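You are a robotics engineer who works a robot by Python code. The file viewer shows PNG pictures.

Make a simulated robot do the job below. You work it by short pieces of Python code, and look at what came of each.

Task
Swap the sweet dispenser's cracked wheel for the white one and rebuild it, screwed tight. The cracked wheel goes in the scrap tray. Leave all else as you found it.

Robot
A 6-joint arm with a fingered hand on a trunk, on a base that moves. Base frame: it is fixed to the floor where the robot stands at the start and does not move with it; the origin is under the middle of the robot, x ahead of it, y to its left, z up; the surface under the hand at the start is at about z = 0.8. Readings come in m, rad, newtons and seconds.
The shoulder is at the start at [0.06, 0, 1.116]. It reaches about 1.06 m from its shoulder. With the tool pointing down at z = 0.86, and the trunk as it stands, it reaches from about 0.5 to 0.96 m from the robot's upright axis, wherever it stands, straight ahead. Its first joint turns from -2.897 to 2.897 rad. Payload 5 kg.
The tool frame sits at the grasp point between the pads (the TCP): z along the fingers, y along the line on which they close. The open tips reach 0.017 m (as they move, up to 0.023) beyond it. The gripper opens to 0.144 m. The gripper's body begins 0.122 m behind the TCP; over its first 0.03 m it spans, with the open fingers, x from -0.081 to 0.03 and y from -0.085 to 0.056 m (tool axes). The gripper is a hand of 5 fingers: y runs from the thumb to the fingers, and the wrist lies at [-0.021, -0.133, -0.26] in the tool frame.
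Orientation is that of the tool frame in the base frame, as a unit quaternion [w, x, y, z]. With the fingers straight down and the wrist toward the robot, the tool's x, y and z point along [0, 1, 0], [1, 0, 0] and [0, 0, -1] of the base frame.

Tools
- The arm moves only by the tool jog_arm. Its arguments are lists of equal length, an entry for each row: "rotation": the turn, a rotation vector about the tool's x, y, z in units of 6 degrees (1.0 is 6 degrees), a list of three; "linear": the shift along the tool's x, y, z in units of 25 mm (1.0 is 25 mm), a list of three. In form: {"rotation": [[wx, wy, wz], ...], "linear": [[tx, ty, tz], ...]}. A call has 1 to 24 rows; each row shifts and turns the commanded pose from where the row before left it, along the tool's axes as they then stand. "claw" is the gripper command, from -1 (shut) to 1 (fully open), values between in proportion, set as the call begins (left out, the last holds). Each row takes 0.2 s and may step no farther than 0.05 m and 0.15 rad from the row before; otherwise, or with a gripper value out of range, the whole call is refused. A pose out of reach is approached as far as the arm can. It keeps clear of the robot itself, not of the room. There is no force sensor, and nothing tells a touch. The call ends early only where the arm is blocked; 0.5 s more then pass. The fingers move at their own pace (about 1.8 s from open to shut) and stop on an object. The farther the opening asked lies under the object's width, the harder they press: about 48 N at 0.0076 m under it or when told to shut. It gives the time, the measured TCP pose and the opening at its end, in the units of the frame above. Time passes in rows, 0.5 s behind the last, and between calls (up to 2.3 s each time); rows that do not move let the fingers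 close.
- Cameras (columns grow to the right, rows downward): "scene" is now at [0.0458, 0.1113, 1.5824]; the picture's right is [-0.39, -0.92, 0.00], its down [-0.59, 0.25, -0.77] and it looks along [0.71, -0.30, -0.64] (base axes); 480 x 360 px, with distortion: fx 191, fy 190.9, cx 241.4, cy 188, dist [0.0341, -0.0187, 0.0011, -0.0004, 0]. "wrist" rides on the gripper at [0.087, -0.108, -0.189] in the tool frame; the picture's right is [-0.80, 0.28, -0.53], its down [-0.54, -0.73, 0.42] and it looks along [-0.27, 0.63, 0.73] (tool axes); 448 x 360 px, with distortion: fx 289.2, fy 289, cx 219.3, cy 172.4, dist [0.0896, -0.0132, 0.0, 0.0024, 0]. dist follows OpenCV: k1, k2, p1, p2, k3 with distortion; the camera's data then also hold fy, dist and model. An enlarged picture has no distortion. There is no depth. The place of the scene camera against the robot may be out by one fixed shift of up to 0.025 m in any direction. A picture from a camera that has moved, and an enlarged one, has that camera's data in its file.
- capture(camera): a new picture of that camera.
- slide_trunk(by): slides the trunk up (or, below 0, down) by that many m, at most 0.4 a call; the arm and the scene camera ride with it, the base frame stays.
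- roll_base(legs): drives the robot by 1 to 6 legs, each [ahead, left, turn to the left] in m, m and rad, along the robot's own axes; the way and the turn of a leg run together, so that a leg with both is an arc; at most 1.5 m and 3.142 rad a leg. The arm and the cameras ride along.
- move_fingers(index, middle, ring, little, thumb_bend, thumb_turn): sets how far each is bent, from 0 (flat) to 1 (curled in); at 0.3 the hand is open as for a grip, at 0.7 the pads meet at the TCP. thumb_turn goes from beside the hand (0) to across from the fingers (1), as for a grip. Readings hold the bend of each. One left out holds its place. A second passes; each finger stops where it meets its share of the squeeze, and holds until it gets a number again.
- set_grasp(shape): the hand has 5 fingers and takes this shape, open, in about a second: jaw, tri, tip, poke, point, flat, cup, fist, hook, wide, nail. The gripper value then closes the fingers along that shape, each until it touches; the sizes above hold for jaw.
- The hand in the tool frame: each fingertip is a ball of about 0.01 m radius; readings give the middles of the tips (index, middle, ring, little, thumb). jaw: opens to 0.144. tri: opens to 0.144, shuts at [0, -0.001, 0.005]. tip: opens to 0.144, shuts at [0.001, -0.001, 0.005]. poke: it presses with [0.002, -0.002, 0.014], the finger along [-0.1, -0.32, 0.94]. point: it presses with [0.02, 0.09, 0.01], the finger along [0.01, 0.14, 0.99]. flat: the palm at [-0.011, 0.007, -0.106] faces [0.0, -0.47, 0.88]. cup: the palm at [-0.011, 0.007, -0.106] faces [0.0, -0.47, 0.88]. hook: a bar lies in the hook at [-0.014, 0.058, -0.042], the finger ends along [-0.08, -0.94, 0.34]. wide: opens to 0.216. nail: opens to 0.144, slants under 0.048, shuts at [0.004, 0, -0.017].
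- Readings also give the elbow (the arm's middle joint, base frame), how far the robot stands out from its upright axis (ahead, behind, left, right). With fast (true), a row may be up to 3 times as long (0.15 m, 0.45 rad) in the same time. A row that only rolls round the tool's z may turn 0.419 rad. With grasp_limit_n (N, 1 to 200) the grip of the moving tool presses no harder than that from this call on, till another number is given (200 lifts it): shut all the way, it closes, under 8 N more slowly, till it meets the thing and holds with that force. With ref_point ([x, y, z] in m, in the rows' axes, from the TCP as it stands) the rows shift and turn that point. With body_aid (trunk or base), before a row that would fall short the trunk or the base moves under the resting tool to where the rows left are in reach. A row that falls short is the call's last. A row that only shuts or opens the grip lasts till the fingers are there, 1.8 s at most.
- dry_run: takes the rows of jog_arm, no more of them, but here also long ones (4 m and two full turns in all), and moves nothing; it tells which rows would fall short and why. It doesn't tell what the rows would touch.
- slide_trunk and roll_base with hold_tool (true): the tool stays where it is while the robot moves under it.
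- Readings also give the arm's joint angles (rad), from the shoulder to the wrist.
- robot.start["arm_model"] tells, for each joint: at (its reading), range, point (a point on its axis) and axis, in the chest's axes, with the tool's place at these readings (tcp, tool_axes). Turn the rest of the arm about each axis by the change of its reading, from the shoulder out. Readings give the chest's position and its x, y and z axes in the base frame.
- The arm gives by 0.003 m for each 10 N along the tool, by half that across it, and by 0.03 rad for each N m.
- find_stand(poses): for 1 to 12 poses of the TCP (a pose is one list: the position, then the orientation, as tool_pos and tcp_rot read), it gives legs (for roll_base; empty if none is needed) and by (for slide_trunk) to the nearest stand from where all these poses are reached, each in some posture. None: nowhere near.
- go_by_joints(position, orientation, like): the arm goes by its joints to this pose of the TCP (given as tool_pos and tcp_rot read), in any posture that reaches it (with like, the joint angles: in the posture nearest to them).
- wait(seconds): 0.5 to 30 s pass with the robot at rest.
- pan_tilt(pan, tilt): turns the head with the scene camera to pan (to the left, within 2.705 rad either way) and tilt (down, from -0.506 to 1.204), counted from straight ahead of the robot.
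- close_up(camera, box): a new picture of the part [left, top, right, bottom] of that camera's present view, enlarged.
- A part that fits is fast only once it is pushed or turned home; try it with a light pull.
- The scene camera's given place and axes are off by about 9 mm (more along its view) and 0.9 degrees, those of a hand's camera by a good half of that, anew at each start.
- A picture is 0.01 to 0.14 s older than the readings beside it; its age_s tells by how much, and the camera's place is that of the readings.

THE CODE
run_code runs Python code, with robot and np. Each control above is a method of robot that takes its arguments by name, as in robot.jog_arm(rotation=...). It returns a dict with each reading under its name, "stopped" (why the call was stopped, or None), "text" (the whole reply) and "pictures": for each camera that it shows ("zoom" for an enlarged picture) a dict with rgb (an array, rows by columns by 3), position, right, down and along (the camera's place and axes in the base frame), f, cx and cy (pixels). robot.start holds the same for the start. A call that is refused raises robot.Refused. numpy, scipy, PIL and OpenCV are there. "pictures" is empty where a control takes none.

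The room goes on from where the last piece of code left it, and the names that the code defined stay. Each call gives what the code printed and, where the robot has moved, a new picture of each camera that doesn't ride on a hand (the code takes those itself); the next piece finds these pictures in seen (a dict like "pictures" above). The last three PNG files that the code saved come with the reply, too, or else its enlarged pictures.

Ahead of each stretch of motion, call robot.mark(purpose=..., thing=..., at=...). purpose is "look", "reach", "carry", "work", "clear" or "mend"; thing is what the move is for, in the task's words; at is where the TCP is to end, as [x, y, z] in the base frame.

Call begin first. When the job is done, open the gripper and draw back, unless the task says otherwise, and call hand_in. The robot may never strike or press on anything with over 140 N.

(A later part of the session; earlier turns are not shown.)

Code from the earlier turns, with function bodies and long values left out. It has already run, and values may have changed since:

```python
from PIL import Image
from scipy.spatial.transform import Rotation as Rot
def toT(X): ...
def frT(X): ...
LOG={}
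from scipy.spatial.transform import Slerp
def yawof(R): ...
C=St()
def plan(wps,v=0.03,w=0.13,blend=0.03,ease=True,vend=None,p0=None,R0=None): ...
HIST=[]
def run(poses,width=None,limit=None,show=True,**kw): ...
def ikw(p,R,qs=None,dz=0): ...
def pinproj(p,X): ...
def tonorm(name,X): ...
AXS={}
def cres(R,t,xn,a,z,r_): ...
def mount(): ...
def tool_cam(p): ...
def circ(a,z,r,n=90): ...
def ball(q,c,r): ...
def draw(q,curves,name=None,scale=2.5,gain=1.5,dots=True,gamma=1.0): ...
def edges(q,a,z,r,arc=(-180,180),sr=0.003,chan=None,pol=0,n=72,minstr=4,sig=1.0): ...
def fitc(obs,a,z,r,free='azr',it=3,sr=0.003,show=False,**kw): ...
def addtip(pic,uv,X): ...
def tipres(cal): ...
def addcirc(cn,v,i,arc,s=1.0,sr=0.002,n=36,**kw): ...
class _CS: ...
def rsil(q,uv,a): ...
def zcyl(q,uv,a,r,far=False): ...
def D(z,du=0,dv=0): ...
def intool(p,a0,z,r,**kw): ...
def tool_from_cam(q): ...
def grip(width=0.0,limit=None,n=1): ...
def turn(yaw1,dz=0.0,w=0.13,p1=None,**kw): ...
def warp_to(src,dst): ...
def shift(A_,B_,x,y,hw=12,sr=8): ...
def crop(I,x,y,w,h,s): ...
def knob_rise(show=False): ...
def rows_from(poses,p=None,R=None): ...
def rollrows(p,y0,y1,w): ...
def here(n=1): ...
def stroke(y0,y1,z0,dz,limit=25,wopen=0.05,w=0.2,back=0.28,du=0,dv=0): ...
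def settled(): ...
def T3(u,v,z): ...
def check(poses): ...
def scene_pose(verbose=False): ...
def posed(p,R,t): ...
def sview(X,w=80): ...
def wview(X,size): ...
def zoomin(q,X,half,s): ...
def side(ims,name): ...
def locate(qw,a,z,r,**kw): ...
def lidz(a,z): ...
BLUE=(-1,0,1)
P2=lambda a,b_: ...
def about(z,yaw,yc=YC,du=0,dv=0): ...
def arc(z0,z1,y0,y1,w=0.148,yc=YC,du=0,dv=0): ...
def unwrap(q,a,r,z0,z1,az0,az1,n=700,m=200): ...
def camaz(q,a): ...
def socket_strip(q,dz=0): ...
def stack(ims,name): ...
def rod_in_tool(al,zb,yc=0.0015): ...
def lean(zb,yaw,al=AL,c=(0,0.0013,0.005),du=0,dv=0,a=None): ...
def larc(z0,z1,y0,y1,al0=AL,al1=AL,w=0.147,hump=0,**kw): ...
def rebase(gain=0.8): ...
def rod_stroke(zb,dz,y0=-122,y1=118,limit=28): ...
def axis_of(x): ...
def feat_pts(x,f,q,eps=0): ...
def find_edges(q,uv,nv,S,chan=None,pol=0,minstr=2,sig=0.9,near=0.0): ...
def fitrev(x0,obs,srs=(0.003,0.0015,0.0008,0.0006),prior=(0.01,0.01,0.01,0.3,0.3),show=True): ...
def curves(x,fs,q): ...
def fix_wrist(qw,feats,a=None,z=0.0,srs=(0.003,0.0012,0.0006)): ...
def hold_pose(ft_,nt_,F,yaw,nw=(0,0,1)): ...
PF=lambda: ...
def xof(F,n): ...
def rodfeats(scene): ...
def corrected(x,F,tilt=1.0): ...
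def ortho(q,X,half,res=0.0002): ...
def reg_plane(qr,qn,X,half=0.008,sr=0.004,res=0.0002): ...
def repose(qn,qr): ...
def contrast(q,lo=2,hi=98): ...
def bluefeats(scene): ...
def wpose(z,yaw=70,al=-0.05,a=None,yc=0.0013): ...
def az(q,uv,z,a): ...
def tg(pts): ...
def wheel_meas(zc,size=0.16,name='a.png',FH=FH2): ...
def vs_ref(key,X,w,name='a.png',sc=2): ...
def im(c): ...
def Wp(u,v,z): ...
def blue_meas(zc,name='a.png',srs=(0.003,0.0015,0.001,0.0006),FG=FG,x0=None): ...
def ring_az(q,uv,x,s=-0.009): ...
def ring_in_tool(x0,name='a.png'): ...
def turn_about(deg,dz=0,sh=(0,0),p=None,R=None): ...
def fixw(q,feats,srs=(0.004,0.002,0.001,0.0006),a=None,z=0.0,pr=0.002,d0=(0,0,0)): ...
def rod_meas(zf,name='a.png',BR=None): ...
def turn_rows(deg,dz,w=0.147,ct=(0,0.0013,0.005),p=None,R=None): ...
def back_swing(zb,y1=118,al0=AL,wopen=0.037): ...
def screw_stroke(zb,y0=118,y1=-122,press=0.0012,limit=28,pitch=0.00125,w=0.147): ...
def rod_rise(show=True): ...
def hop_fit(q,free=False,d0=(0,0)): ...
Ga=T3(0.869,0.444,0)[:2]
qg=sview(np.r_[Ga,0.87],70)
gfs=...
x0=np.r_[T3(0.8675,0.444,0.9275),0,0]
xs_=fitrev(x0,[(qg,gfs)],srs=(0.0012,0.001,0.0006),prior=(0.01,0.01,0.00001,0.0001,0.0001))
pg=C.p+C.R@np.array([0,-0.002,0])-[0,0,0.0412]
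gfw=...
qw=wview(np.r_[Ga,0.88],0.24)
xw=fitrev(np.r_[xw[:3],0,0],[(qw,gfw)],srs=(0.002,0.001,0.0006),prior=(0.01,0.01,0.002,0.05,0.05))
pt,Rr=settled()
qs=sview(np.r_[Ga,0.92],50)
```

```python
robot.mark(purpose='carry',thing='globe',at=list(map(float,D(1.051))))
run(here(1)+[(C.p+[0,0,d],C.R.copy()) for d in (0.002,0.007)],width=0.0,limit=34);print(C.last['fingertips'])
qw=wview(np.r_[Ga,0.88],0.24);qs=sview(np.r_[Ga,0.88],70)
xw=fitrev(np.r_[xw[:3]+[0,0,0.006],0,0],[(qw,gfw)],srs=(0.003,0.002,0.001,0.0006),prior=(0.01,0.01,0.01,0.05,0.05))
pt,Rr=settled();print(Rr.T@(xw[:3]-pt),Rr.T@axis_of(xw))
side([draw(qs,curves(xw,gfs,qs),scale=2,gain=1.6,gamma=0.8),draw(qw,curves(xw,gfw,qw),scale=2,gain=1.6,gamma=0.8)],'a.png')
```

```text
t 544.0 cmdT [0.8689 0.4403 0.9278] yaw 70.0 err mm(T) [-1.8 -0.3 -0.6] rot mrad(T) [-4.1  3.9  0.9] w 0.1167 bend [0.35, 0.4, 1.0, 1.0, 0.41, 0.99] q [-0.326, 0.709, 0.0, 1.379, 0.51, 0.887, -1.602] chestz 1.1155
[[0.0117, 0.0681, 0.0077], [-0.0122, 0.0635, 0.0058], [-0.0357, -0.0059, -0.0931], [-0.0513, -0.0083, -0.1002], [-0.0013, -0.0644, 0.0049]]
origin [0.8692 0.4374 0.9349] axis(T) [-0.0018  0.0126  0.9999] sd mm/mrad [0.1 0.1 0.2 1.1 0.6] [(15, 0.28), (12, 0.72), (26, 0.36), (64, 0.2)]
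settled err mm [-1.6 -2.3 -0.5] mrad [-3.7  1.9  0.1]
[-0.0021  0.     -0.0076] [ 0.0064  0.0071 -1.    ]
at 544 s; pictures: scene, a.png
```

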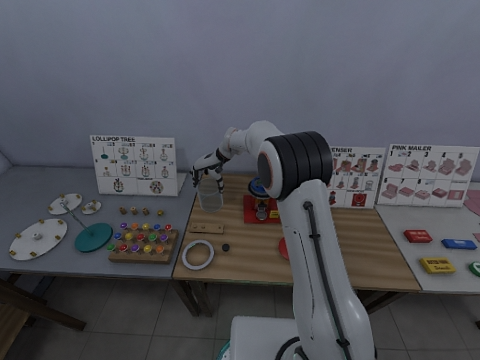

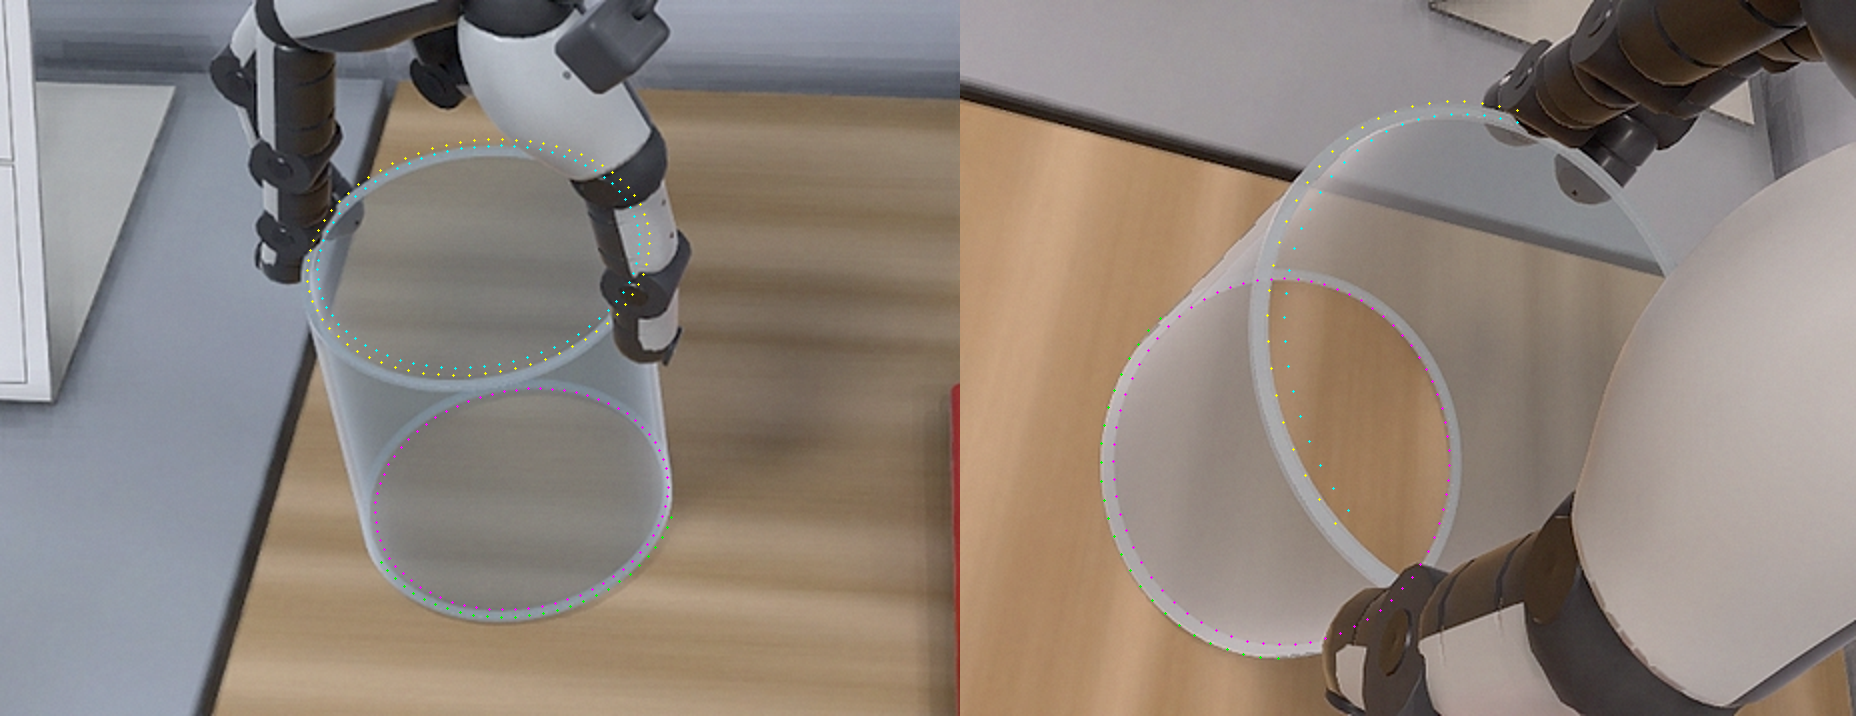

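```python
gfw=[('c',0,0.058,(-95,20),dict(minstr=1.2,step=4)),('c',0,0.0546,(-60,20),dict(minstr=1.2,step=4)),('c',-0.1265,0.058,(-65,60),dict(minstr=1.2,step=5)),('c',-0.1265,0.0546,[(-180,70),(115,180)],dict(minstr=1.2,step=5))]
top0=pt+Rr@np.array([0,-0.0003,-0.006]);bot0=xw[:3]-0.1265*axis_of(xw);n0=(top0-bot0)/np.linalg.norm(top0-bot0)
xw=fitrev(xof(top0,n0),[(qw,gfw)],srs=(0.0012,0.001,0.0006),prior=(0.01,0.01,0.01,0.05,0.05))
print(Rr.T@(xw[:3]-pt),Rr.T@axis_of(xw))
xs2=fitrev(xw,[(qs,gfs)],srs=(0.0012,0.001,0.0006),prior=(0.01,0.01,0.0003,0.05,0.05))
side([draw(qs,curves(xs2,gfs,qs),scale=2,gain=1.6,gamma=0.8),draw(qw,curves(xw,gfw,qw),scale=2,gain=1.6,gamma=0.8)],'a.png')
```

```text
origin [0.8669 0.4374 0.9333] axis(T) [-0.0241  0.0102  0.9997] sd mm/mrad [0.1 0.1 0.2 0.8 0.4] [(28, 0.77), (20, 0.17), (25, 0.12), (63, 0.13)]
[ 0.0002 -0.0008 -0.006 ] [ 0.0266 -0.0028 -0.9996]
origin [0.8681 0.44   0.9315] axis(T) [-0.029   0.0098  0.9995] sd mm/mrad [0.4 0.1 0.4 1.  0.8] [(46, 0.65), (42, 0.37), (28, 0.09), (72, 0.35)]
at 544 s; pictures: a.png
```

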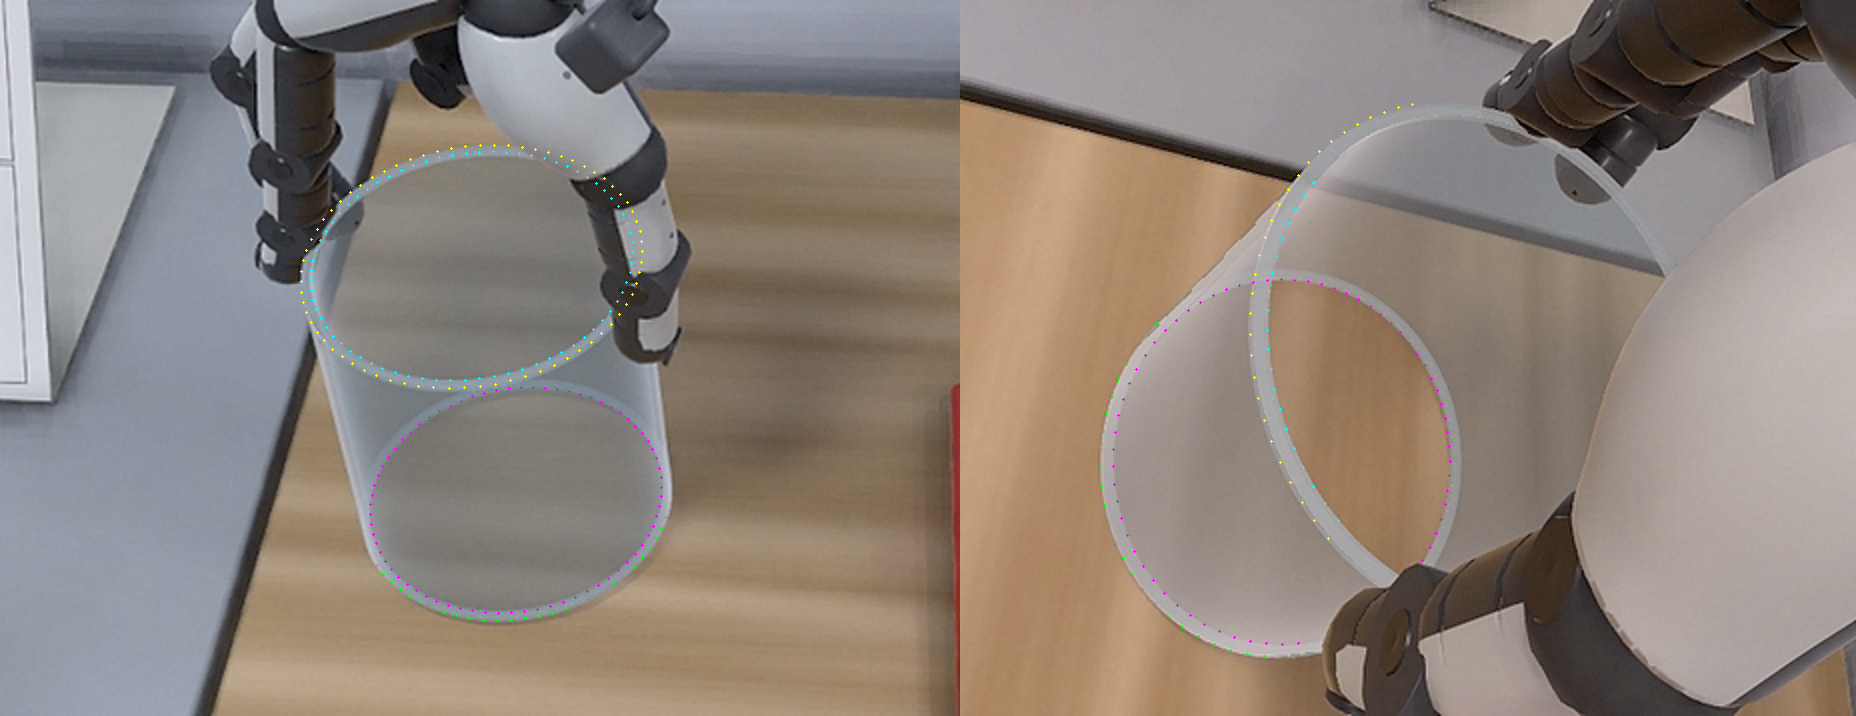

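```python
gt=Rr.T@(xw[:3]-pt);gn=Rr.T@axis_of(xw)
def gpose(X,yaw): return hold_pose(gt,gn,X,yaw)
W=[gpose(T3(0.868,0.432,1.04),68),gpose(T3(0.872,0.39,1.19),62),gpose(T3(0.876,0.30,1.264),57),gpose(D(1.264,-0.001),52),gpose(D(1.19,-0.001),48),gpose(D(1.103,-0.001),42)]
P=plan(W,v=0.025,blend=0.025);check(P);print(len(P))
qq=C.last['joint angles'];QQ=[]
for p_,R_ in P: qq,e=ikw(p_,R_,qq);QQ.append(qq)
print(np.round(np.array(QQ)[:,3:].T,2))
for p_,R_ in P:
    b_=p_+R_@(gt-0.1265*gn);d=np.hypot(*(b_[:2]-AXS['D']));print('%.3f/%.3f'%(d,b_[2]),end=' ')
L_,W_=rows_from(P[1::2][:23]+[P[-1]]);print(robot.dry_run(linear=L_,rotation=W_)['text'][:150])
```

```text
rows 28 ik err 0.0000 lo [-0.32  0.33  0.    0.97  0.05  0.91 -1.59] hi [ 0.06  0.7   0.    1.53  0.49  1.61 -1.32]
28
[[ 1.37  1.35  1.33  1.31  1.28  1.26  1.24  1.21  1.17  1.13  1.09  1.06  1.05  1.02  0.99  0.97  0.98  1.    1.01  1.03  1.08  1.16  1.25  1.32  1.39  1.46
   1.51  1.53]
 [ 0.49  0.45  0.41  0.37  0.34  0.3   0.27  0.24  0.21  0.17  0.14  0.12  0.1   0.08  0.06  0.05  0.05  0.05  0.06  0.06  0.08  0.12  0.15  0.19  0.23  0.26
   0.3   0.31]
 [ 0.91  0.95  0.99  1.04  1.09  1.13  1.17  1.21  1.26  1.31  1.36  1.4   1.44  1.49  1.53  1.57  1.59  1.59  1.6   1.61  1.57  1.48  1.4   1.31  1.22  1.14
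   1.07  1.04]
 [-1.59 -1.55 -1.52 -1.48 -1.46 -1.43 -1.4  -1.38 -1.36 -1.34 -1.32 -1.32 -1.33 -1.33 -1.34 -1.36 -1.38 -1.4  -1.42 -1.45 -1.45 -1.43 -1.41 -1.39 -1.37 -1.35
  -1.33 -1.33]]
0.248/0.819 0.246/0.844 0.245/0.868 0.243/0.892 0.240/0.916 0.235/0.940 0.228/0.963 0.221/0.987 0.215/1.010 0.208/1.034 0.200/1.056 0.186/1.074 0.167/1.090 0.149/1.106 0.130/1.121 0.110/1.133 0.087/1.137 0.063/1.138 0.039/1.138 0.015/1.136 0.002/1.125 0.001/1.103 0.001/1.079 0.001/1.054 0.001/1.030 0.001/1.006 0.001/0.985 0.001/0.977 every row is in reach
fingertips at the last pose, as now bent (base frame): [[0.942, -0.134, 1.089], [0.947, -0.158, 1.091], [0.889, -0.206, 1.189],
at 544 s; pictures: scene
```

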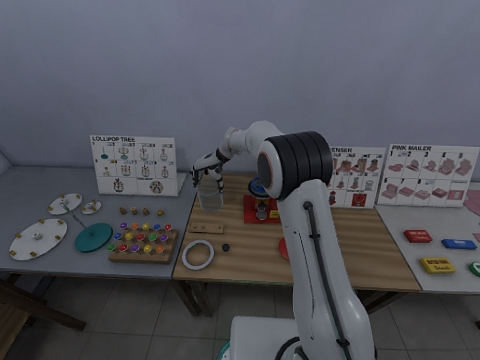

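```python
P=plan(W,v=0.0295,blend=0.025);print(len(P))
run(P);scene_pose();print(C.last['fingertips'])
qs=sview(D(1.01),90);qw0=wview(D(0.985),0.26)
pt,Rr=tool_from_cam(qw0)
xw=fitrev(xof(pt+Rr@gt,Rr@gn),[(qw0,gfw)],srs=(0.002,0.0012,0.001,0.0006),prior=(0.01,0.01,0.01,0.05,0.05))
print(Rr.T@(xw[:3]-pt),Rr.T@axis_of(xw))
side([draw(qs,curves(xw,gfs,qs),scale=2,gain=1.6,gamma=0.8),draw(qw0,curves(xw,gfw,qw0),scale=2,gain=1.6,gamma=0.8)],'a.png')
```

```text
24
t 549.2 cmdT [0.8775 0.1908 1.097 ] yaw 42.0 err mm(T) [ 1.4 -0.7 -0.7] rot mrad(T) [ 1.2 10.7  0.7] w 0.1154 bend [0.35, 0.4, 1.0, 1.0, 0.42, 0.99] q [0.04, 0.342, 0.0, 1.515, 0.3, 1.056, -1.323] chestz 1.1156
[[0.0117, 0.0681, 0.0077], [-0.0122, 0.0635, 0.0058], [-0.0357, -0.0059, -0.0931], [-0.0513, -0.0083, -0.1002], [-0.0001, -0.0642, 0.0052]]
origin [0.8775 0.1891 1.1023] axis(T) [ 0.0098 -0.0055  0.9999] sd mm/mrad [0.1 0.1 0.2 0.5 0.5] [(27, 0.21), (18, 0.91), (25, 0.16), (62, 0.14)]
[-0.     -0.001  -0.0058] [ 0.0217 -0.0048 -0.9998]
at 549 s; pictures: scene, a.png
```

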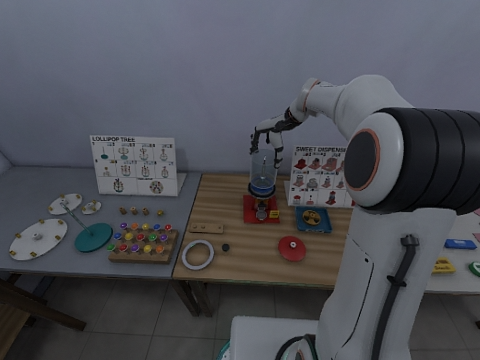

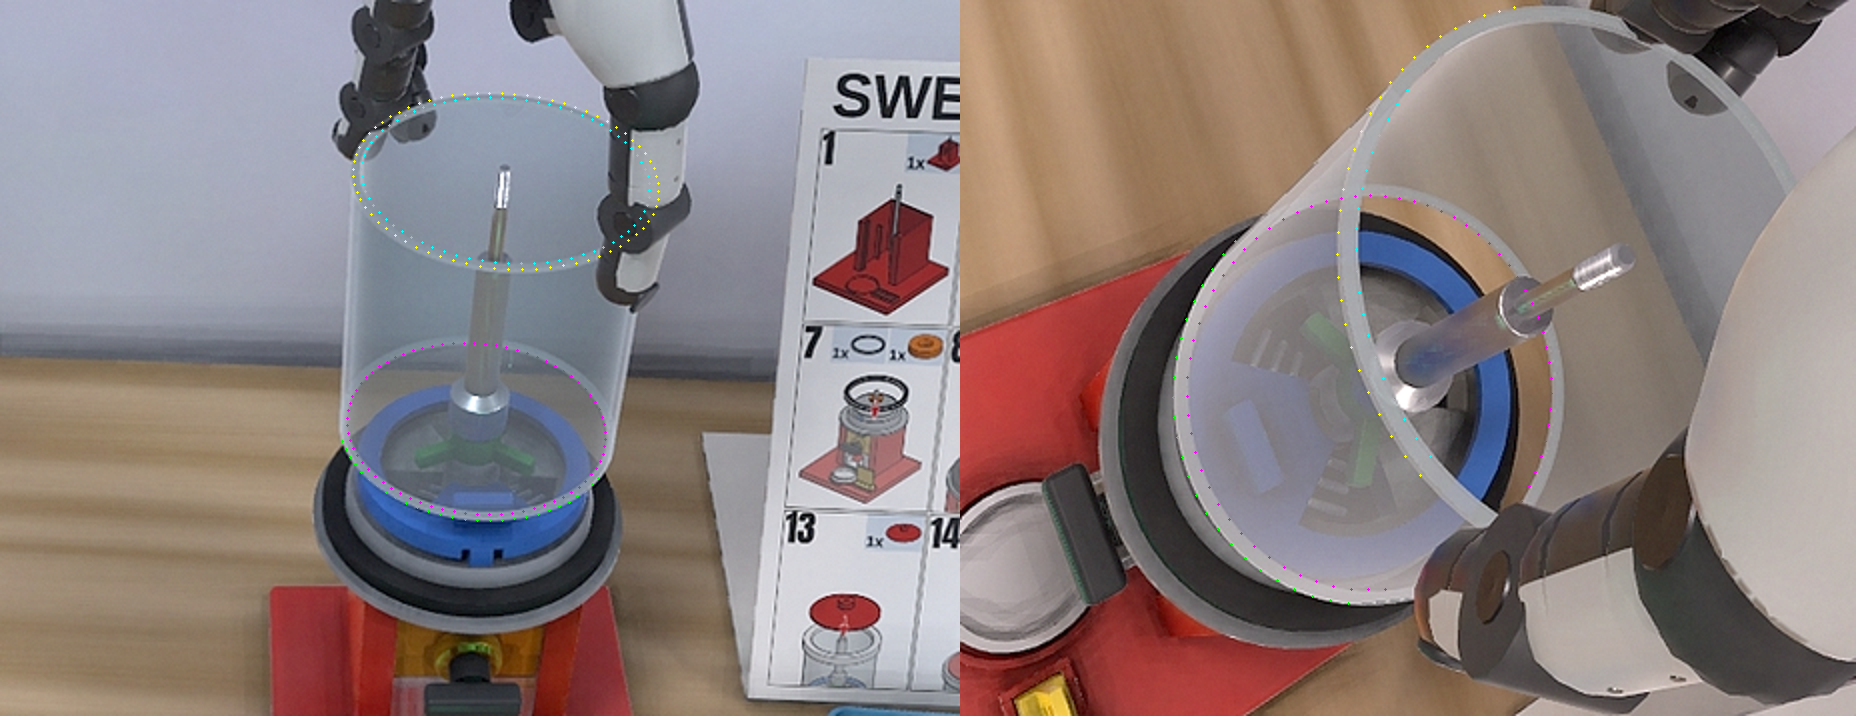

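```python
gfs=[('c',0,0.058,[(-100,60)],dict(minstr=1.2,step=5)),('c',-0.1265,0.058,(-75,75),dict(minstr=1.2,step=5)),('c',-0.1265,0.0546,[(-75,75),(110,250)],dict(minstr=1.2,step=5)),('s',(-0.11,-0.02),0.058,-1,dict(minstr=1.2))]
xs2=fitrev(xw,[(qs,gfs)],srs=(0.0015,0.001,0.0006),prior=(0.01,0.01,0.00002,0.01,0.01))
for x_ in (xw,xs2): print('bottom',toT(x_[:3]-0.1265*axis_of(x_)))
xm=0.5*(xw+xs2)
HOP=(-0.0019,-0.0004)
p_,R_=corrected(xm,D(0.9465+0.1265,*HOP))
sl=Slerp([0,1],Rot.from_matrix([C.R,R_]))
run([(C.p+(p_-C.p)*np.array([a,a,b_]),sl(a).as_matrix()) for a,b_ in ((0.6,0.15),(1,0.42),(1,0.7),(1,0.9),(1,1))])
qs=sview(D(0.945),48);qw0=wview(D(0.985),0.26);qwz=wview(D(0.94),0.17)
pt,Rr=tool_from_cam(qw0)
xw=fitrev(xof(pt+Rr@gt,Rr@gn),[(qw0,gfw)],srs=(0.002,0.0012,0.001,0.0006),prior=(0.01,0.01,0.01,0.05,0.05))
print('bottom',toT(xw[:3]-0.1265*axis_of(xw)))
side([draw(qs,curves(xw,gfs[1:3],qs),scale=2,gain=1.6,gamma=0.8),draw(qwz,curves(xw,gfw[2:],qwz),scale=2,gain=1.6,gamma=0.8)],'a.png')
```

```text
origin [0.8783 0.1899 1.1023] axis(T) [ 0.0167 -0.0002  0.9999] sd mm/mrad [0.2 0.1 0.  1.  1.3] [(12, 0.13), (30, 0.25), (55, 0.29), (14, 0.06)]
bottom [0.8762 0.1898 0.9758]
bottom [0.8762 0.1899 0.9758]
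t 550.6 cmdT [0.8757 0.1912 1.0677] yaw 42.0 err mm(T) [-0.5 -1.1  0.3] rot mrad(T) [-0.8  2.4  1.7] w 0.1154 bend [0.35, 0.4, 1.0, 1.0, 0.42, 0.99] q [0.04, 0.34, 0.0, 1.59, 0.375, 0.963, -1.367] chestz 1.1156
origin [0.8758 0.1886 1.0735] axis(T) [-0.009  -0.0045  0.9999] sd mm/mrad [0.1 0.1 0.2 0.6 0.5] [(28, 0.28), (19, 0.86), (25, 0.14), (60, 0.14)]
bottom [0.877  0.1891 0.947 ]
at 551 s; pictures: scene, a.png
```

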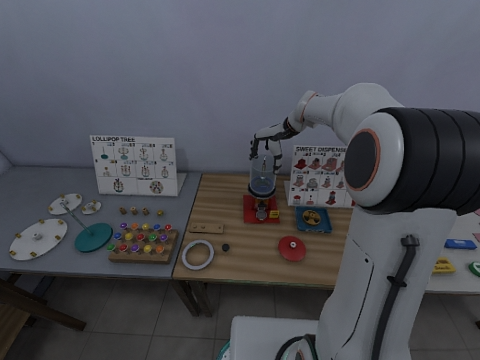

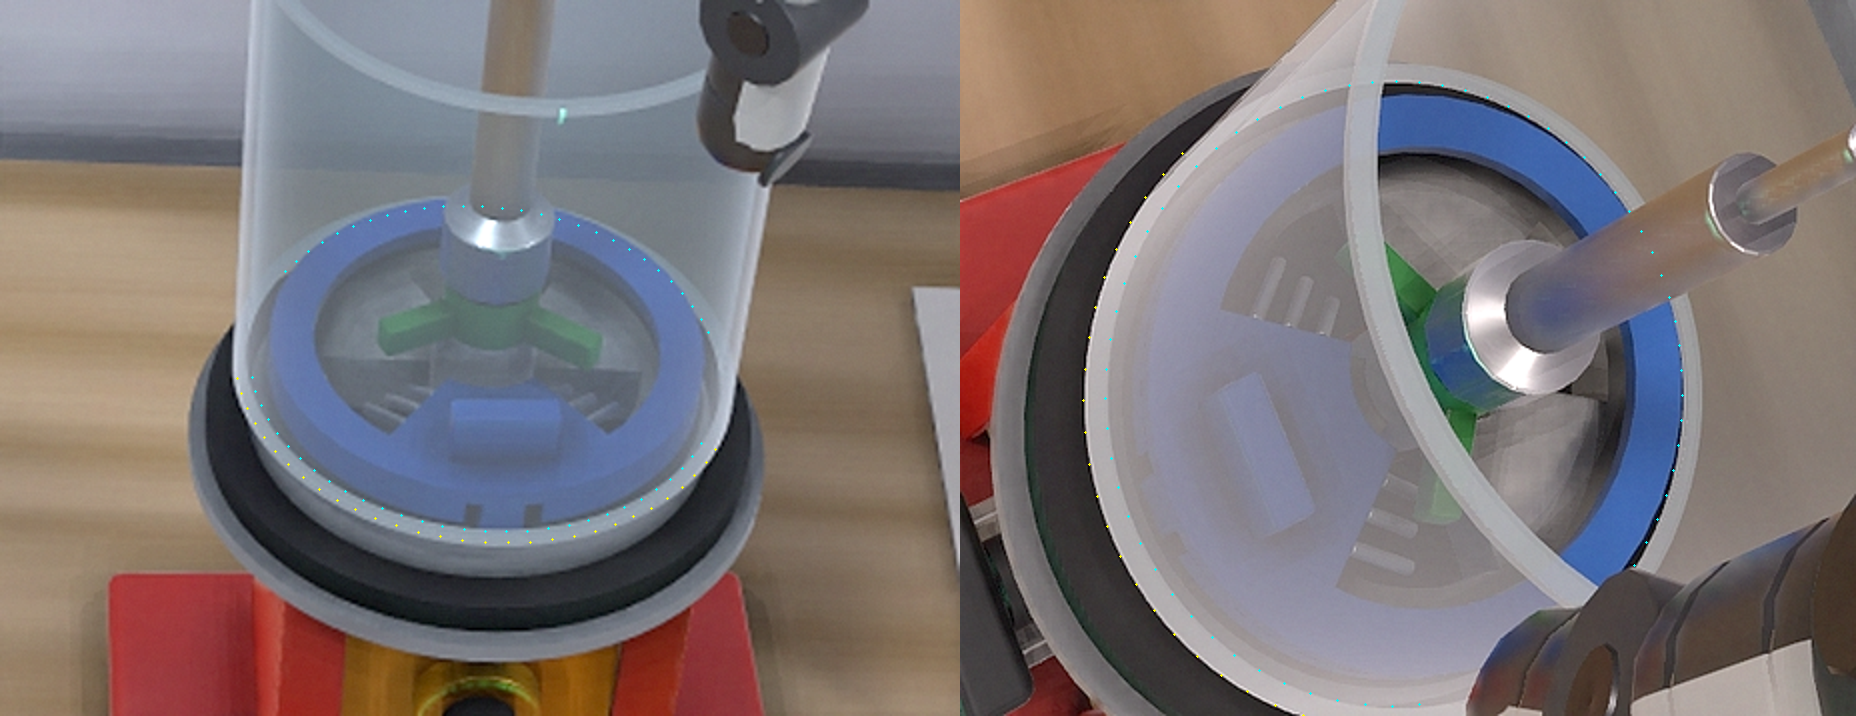

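```python
rw=[('c',0,0.0398,[(-135,-120),(-110,-20),(40,80),(150,185),(200,240)],dict(chan=BLUE,pol=1,minstr=2,step=4)),('c',0,0.05,[(150,185),(200,245)],dict(chan=BLUE,pol=-1,minstr=3,step=4))]
rs=[('c',0,0.0398,[(50,150),(210,310)],dict(chan=BLUE,pol=1,minstr=2,step=4)),('c',0,0.05,[(95,150),(210,265)],dict(chan=BLUE,pol=-1,minstr=2,step=4))]
gb=[('c',0,0.058,(-65,60),dict(minstr=1.2,step=4)),('c',0,0.0546,[(-180,70),(115,180)],dict(minstr=1.2,step=4))]
gbs=[('c',0,0.058,(-75,75),dict(minstr=1.2,step=4)),('c',0,0.0546,[(-80,80)],dict(minstr=1.2,step=4))]
def globe_rel(zb_,qs,qwz,b0,name='a.png',zr=0.9555):
    pr=(0.01,0.01,1e-5,1e-4,1e-4)
    r1=fitrev(np.r_[D(zr,*HOP),0,0],[(qwz,rw)],srs=(0.003,0.0015,0.001,0.0006),prior=pr,show=False)
    g1=fitrev(np.r_[b0[:2],zb_,0,0],[(qwz,gb)],srs=(0.0012,0.001,0.0006),prior=pr,show=False)
    r2=fitrev(np.r_[D(zr,*HOP),0,0],[(qs,rs)],srs=(0.002,0.001,0.0006),prior=pr,show=False)
    g2=fitrev(np.r_[b0[:2],zb_,0,0],[(qs,gbs)],srs=(0.0012,0.001,0.0006),prior=pr,show=False)
    print('globe-ring mm: wrist',np.round(toT(g1[:3]-r1[:3])[:2]*1e3,2),'scene',np.round(toT(g2[:3]-r2[:3])[:2]*1e3,2),'| scene ring-axis',np.round(toT(r2[:3]-D(zr))[:2]*1e3,2),'globe-axis',np.round(toT(g2[:3]-D(zb_))[:2]*1e3,2))
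    side([draw(qs,curves(r2,rs,qs)+curves(g2,gbs,qs),scale=2,gain=1.6,gamma=0.8),draw(qwz,curves(r1,rw,qwz)+curves(g1,gb,qwz),scale=2,gain=1.6,gamma=0.8)],name)
    return r1,g1,r2,g2
b0=xw[:3]-0.1265*axis_of(xw)
o=globe_rel(0.947,qs,qwz,b0)
```

```text
globe-ring mm: wrist [0.46 0.37] scene [1.38 0.28] | scene ring-axis [-2.23 -0.94] globe-axis [-0.85 -0.66]
at 551 s; pictures: a.png
```

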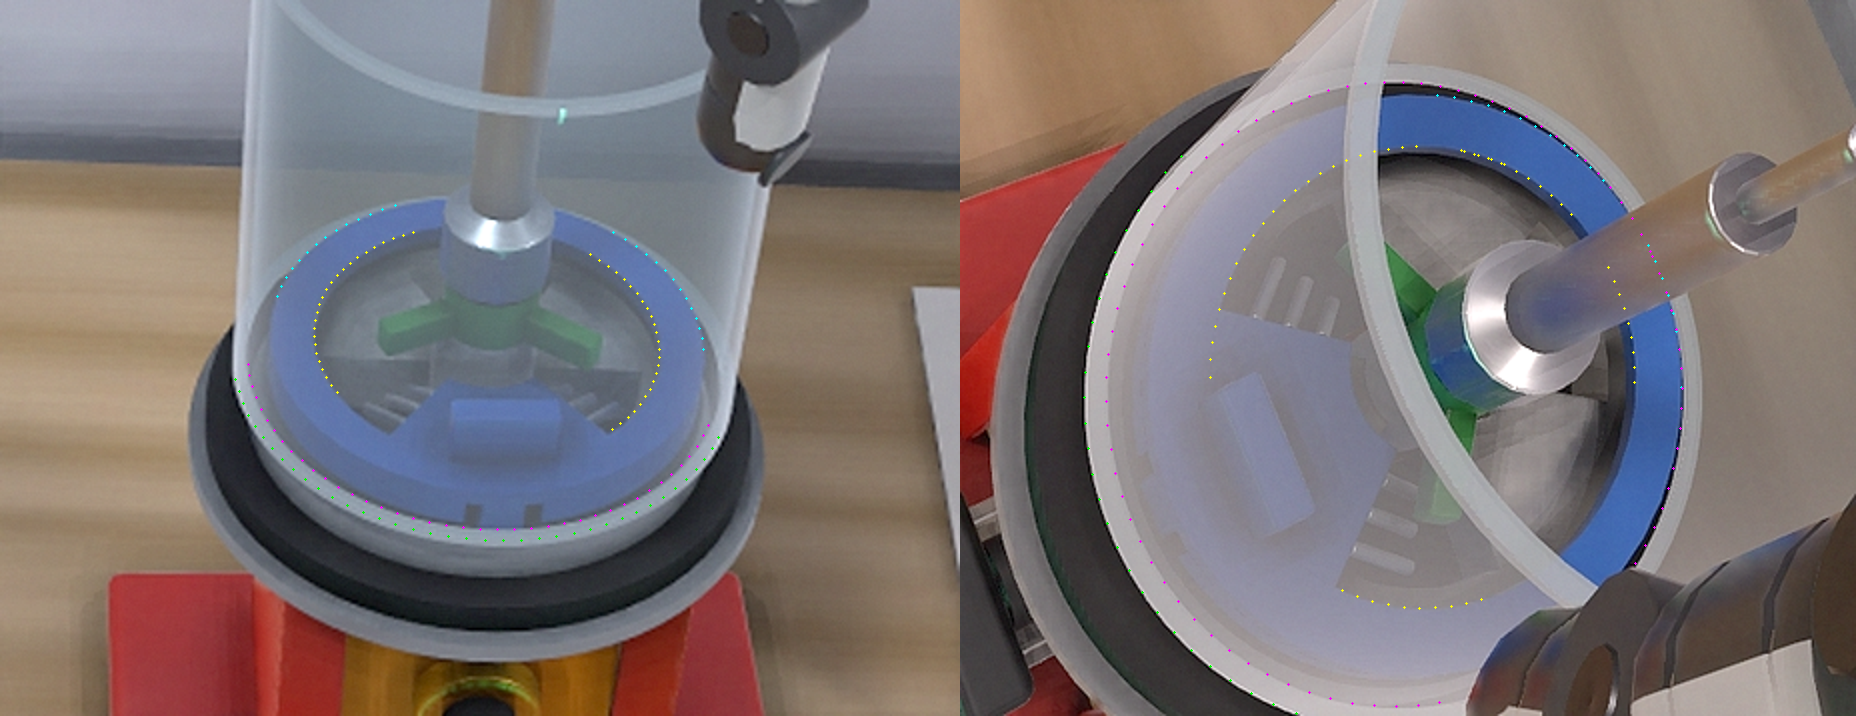

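```python
p1=C.p+frT([-0.0004,0,0])
run([(p1-[0,0,d],C.R.copy()) for d in (0.002,0.005,0.008)]);settled()
e_=toT(np.array(C.last['tool_pos'])-C.p)[2]
if e_<0.0016:
    run([(p1-[0,0,d],C.R.copy()) for d in (0.011,0.0135)]);settled()
def globe_look(zb_):
    qs=sview(D(0.945),48);qw0=wview(D(0.985),0.26);qwz=wview(D(0.94),0.17)
    pt,Rr=tool_from_cam(qw0)
    gfw2=[('c',0,0.058,(-95,20),dict(minstr=1.2,step=4)),('c',0,0.0546,(-60,20),dict(minstr=1.2,step=4)),('c',-0.1265,0.058,(-65,60),dict(minstr=1.2,step=5)),('c',-0.1265,0.0546,[(-70,70)],dict(minstr=1.2,step=5))]
    xw=fitrev(xof(pt+Rr@gt,Rr@gn),[(qw0,gfw2)],srs=(0.002,0.0012,0.001,0.0006),prior=(0.002,0.002,0.001,0.05,0.05))
    b0=xw[:3]-0.1265*axis_of(xw);print('bottom',toT(b0),'in tool',np.round(Rr.T@(xw[:3]-pt),4),np.round(Rr.T@axis_of(xw),3))
    return globe_rel(zb_,qs,qwz,b0)
gb=[('c',0,0.058,(-65,60),dict(minstr=1.2,step=4)),('c',0,0.0546,[(-70,70)],dict(minstr=1.2,step=4))]
o=globe_look(0.9335)
```

```text
t 551.5 cmdT [0.8753 0.1912 1.0597] yaw 42.0 err mm(T) [ 0.7 -1.4  0.7] rot mrad(T) [-0.8  2.4  1.7] w 0.1154 bend [0.35, 0.4, 1.0, 1.0, 0.42, 0.99] q [0.04, 0.347, 0.0, 1.6, 0.389, 0.948, -1.377] chestz 1.1155
settled err mm [ 0.9 -1.9  0.5] mrad [2.1 2.6 2.8]
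t 552.5 cmdT [0.8753 0.1912 1.0542] yaw 42.0 err mm(T) [ 0.1 -1.8  1.2] rot mrad(T) [-0.8  2.4  1.7] w 0.1154 bend [0.35, 0.4, 1.0, 1.0, 0.42, 0.99] q [0.04, 0.353, 0.0, 1.607, 0.4, 0.935, -1.382] chestz 1.1155
settled err mm [ 1.1 -0.9  0.6] mrad [2.1 2.7 2. ]
origin [0.8757 0.1894 1.061 ] axis(T) [-0.0077 -0.0057  1.    ] sd mm/mrad [0.2 0.1 0.4 0.8 1. ] [(28, 0.35), (19, 0.87), (25, 0.14), (28, 0.28)]
bottom [0.8767 0.1902 0.9346] in tool [ 0.0001 -0.0011 -0.0062] [ 0.02  -0.005 -1.   ]
globe-ring mm: wrist [0.5  0.21] scene [0.15 0.3 ] | scene ring-axis [-2.25 -0.89] globe-axis [-2.11 -0.59]
at 553 s; pictures: scene, a.png
```

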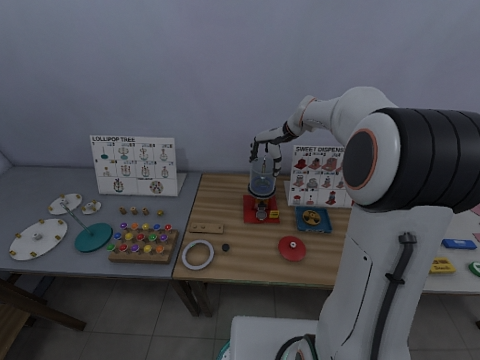

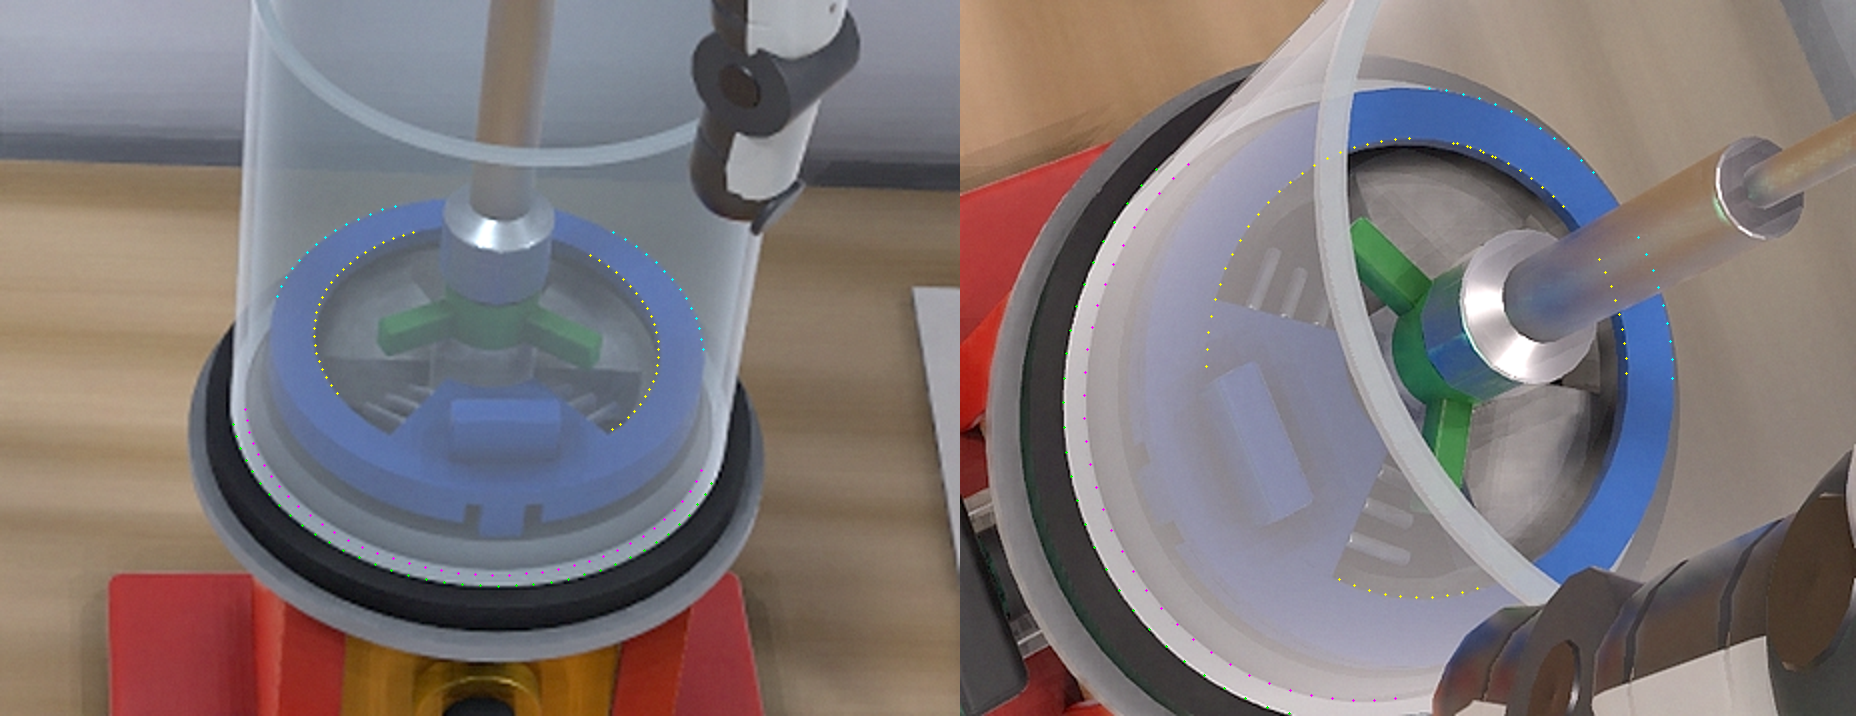

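```python
PG0=C.p.copy()
robot.mark(purpose='mend',thing='hopper',at=list(map(float,C.p+frT([0.0034,0.0012,0]))))
run([(PG0+frT([0.0034*s,0.0012*s,-0.0005]),C.R.copy()) for s in (0.4,0.8,1)]);settled()
o=globe_look(0.9335);rod_rise(False)
```

```text
t 553.6 cmdT [0.8787 0.1924 1.0537] yaw 42.0 err mm(T) [-0.3 -1.9  2.4] rot mrad(T) [ 0.3 -1.9  1.6] w 0.1049 bend [0.38, 0.41, 1.0, 1.0, 0.45, 0.99] q [0.038, 0.358, 0.0, 1.597, 0.393, 0.937, -1.375] chestz 1.1156
settled err mm [ 0.5 -2.3  2.8] mrad [1.2 2.3 1.1]
origin [0.8781 0.1905 1.0625] axis(T) [ 0.004  -0.0103  0.9999] sd mm/mrad [0.3 0.1 0.6 1.4 2. ] [(16, 0.8), (11, 0.66), (25, 0.21), (28, 0.15)]
bottom [0.8776 0.1918 0.936 ] in tool [ 0.0012 -0.0005 -0.006 ] [ 0.008  0.    -1.   ]
globe-ring mm: wrist [0.85 1.39] scene [1.44 1.78] | scene ring-axis [-1.39  0.34] globe-axis [0.04 2.12]
base [-0.47  0.13] hopper px [[0.6, 1.06], [1.3, 2.99], [0.07, 1.54], [2.65, 0.88]] rise mm (shoulder, cone) [-0.12  0.07] 0.841 0.988
at 554 s; pictures: scene, a.png
```

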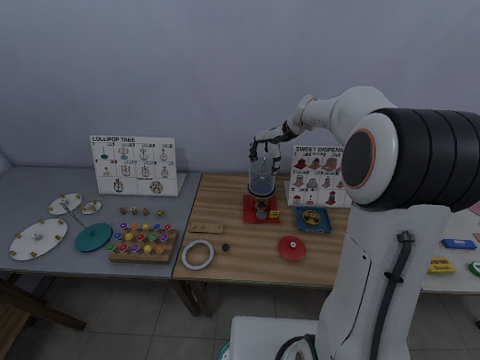

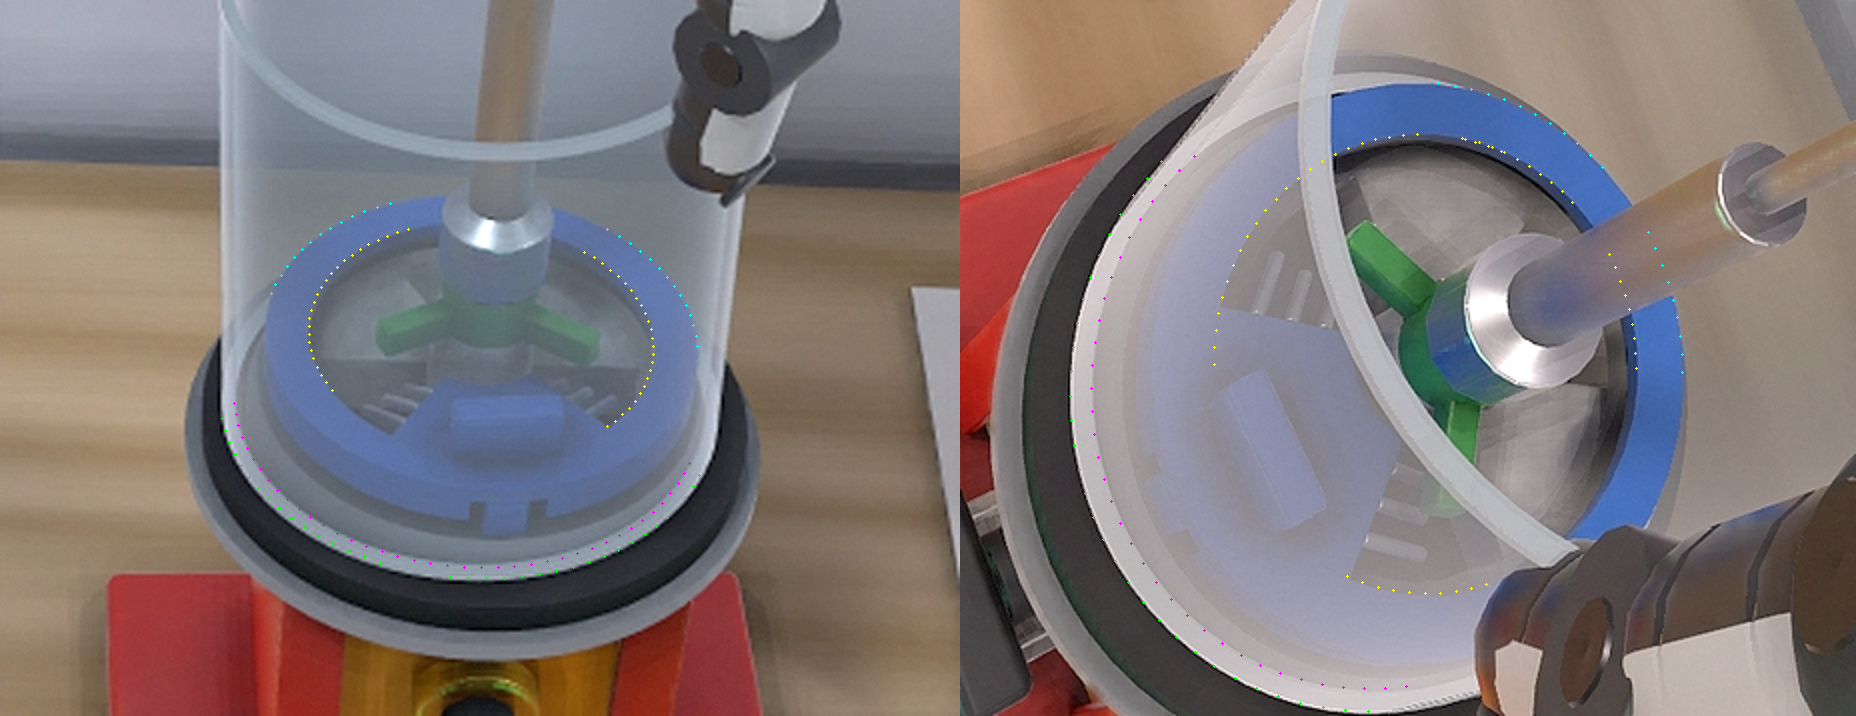

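```python
PG1=C.p.copy()
run([(PG1+frT([0.0005,-0.0018,0.0008]),C.R.copy()),(PG1+frT([0.0016,-0.002,0.0008]),C.R.copy()),(PG1+frT([0.0025,-0.002,0.0008]),C.R.copy())]);settled()
o=globe_look(0.9345);rod_rise(False)
```

```text
t 554.5 cmdT [0.8812 0.1904 1.0545] yaw 42.0 err mm(T) [-1.3 -1.5  1.1] rot mrad(T) [-0.4  4.4  1.7] w 0.1019 bend [0.39, 0.41, 1.0, 1.0, 0.45, 0.99] q [0.04, 0.367, 0.0, 1.585, 0.384, 0.946, -1.374] chestz 1.1155
settled err mm [ 0.  -1.8  0.4] mrad [-1.   5.7 -0.5]
origin [0.8804 0.1894 1.0616] axis(T) [-0.0066  0.0042  1.    ] sd mm/mrad [0.3 0.1 0.7 1.6 1.8] [(15, 0.65), (8, 0.61), (10, 0.83), (15, 0.62)]
bottom [0.8812 0.1889 0.9351] in tool [ 0.0014 -0.     -0.0066] [ 0.026 -0.002 -1.   ]
globe-ring mm: wrist [ 4.96 -1.46] scene [ 3.84 -0.54] | scene ring-axis [-1.22  0.17] globe-axis [ 2.62 -0.37]
base [-0.3   0.02] hopper px [[0.65, 1.09], [0.38, 1.97], [0.21, 1.93], [2.61, 0.87]] rise mm (shoulder, cone) [-0.06  0.04] 0.844 0.988
at 554 s; pictures: scene, a.png
```

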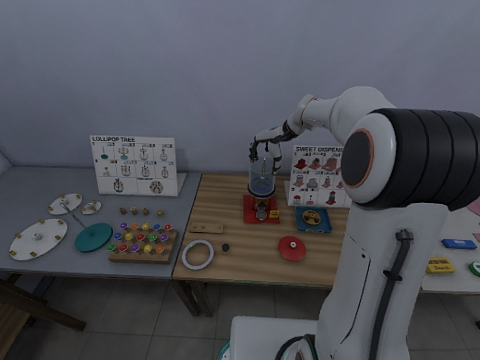

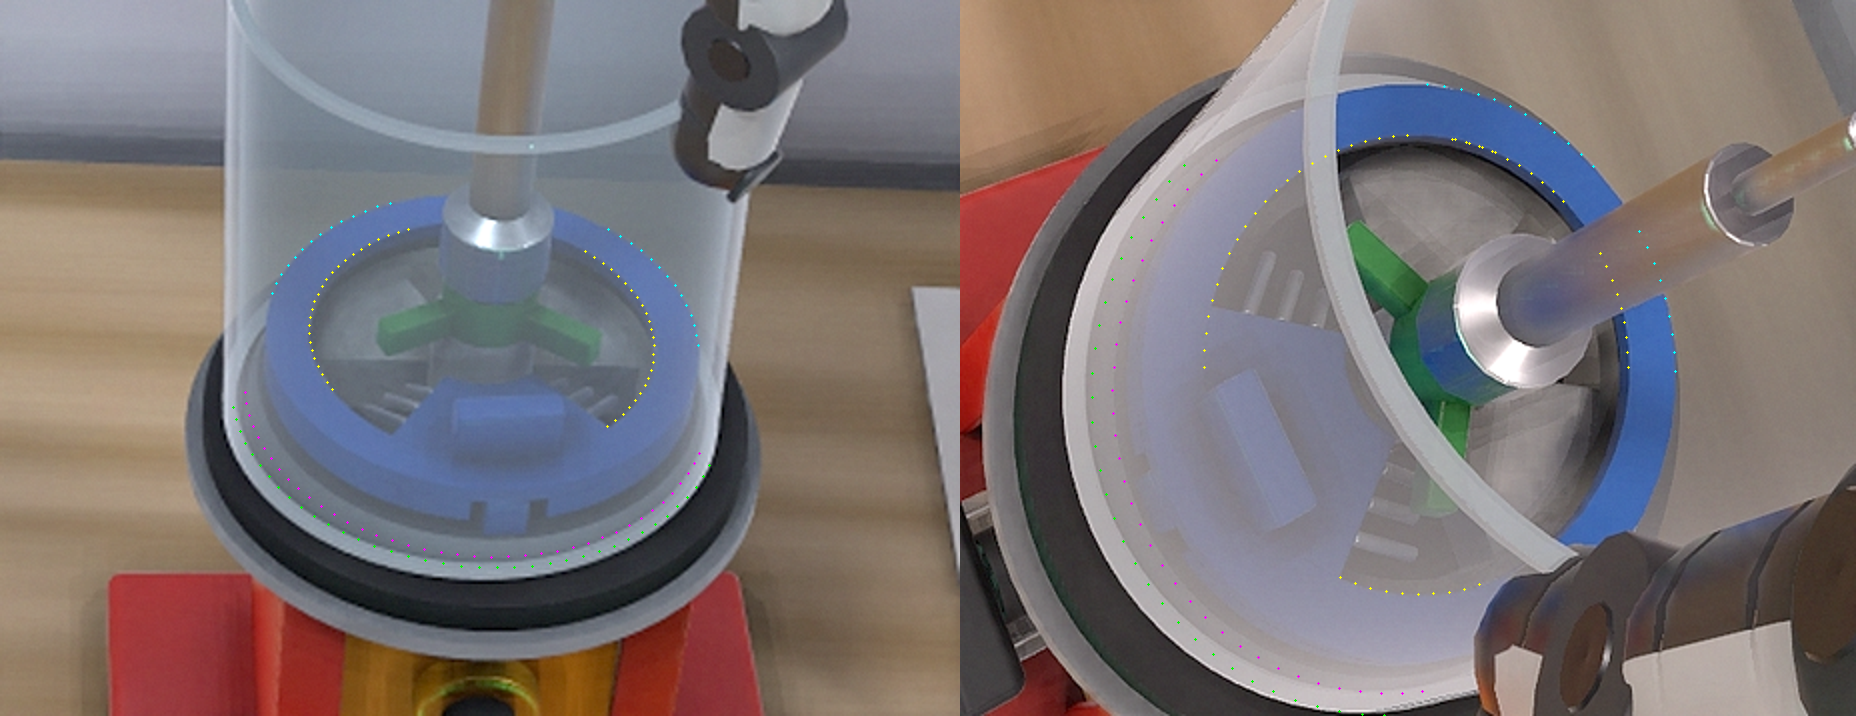

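```python
print({k:(v.keys() if isinstance(v,dict) else type(v)) for k,v in LOG.items() if k in('a_globe','a_open','a_rod')})
qo=LOG['a_globe'] if 'rgb' in LOG['a_globe'] else LOG['a_globe']['qs']
qs=sview(D(1.0),80)
A_=qo;B_=warp_to(qs,qo)
u_,v_=pinproj(qo,D(0.99))[0];print(u_,v_,qo['f'],qs['f'])
h=int(0.125*qo['f']/0.9)
Image.fromarray(np.clip(np.hstack([crop(A_['rgb'],int(u_-h*0.75),max(int(v_-h),0),int(1.5*h),int(2*h),4),crop(B_,int(u_-h*0.75),max(int(v_-h),0),int(1.5*h),int(2*h),4)])*1.3,0,255).astype(np.uint8)).save('a.png')
```

```text
{'a_open': dict_keys(['qs', 'qw']), 'a_globe': dict_keys(['position', 'right', 'down', 'along', 'f', 'cx', 'cy', 'age_s', 'rgb']), 'a_rod': dict_keys(['qs', 'qw', 'qw2'])}
238.220395427796 191.69675590939178 1143.0 1143.0
at 554 s; pictures: a.png
```

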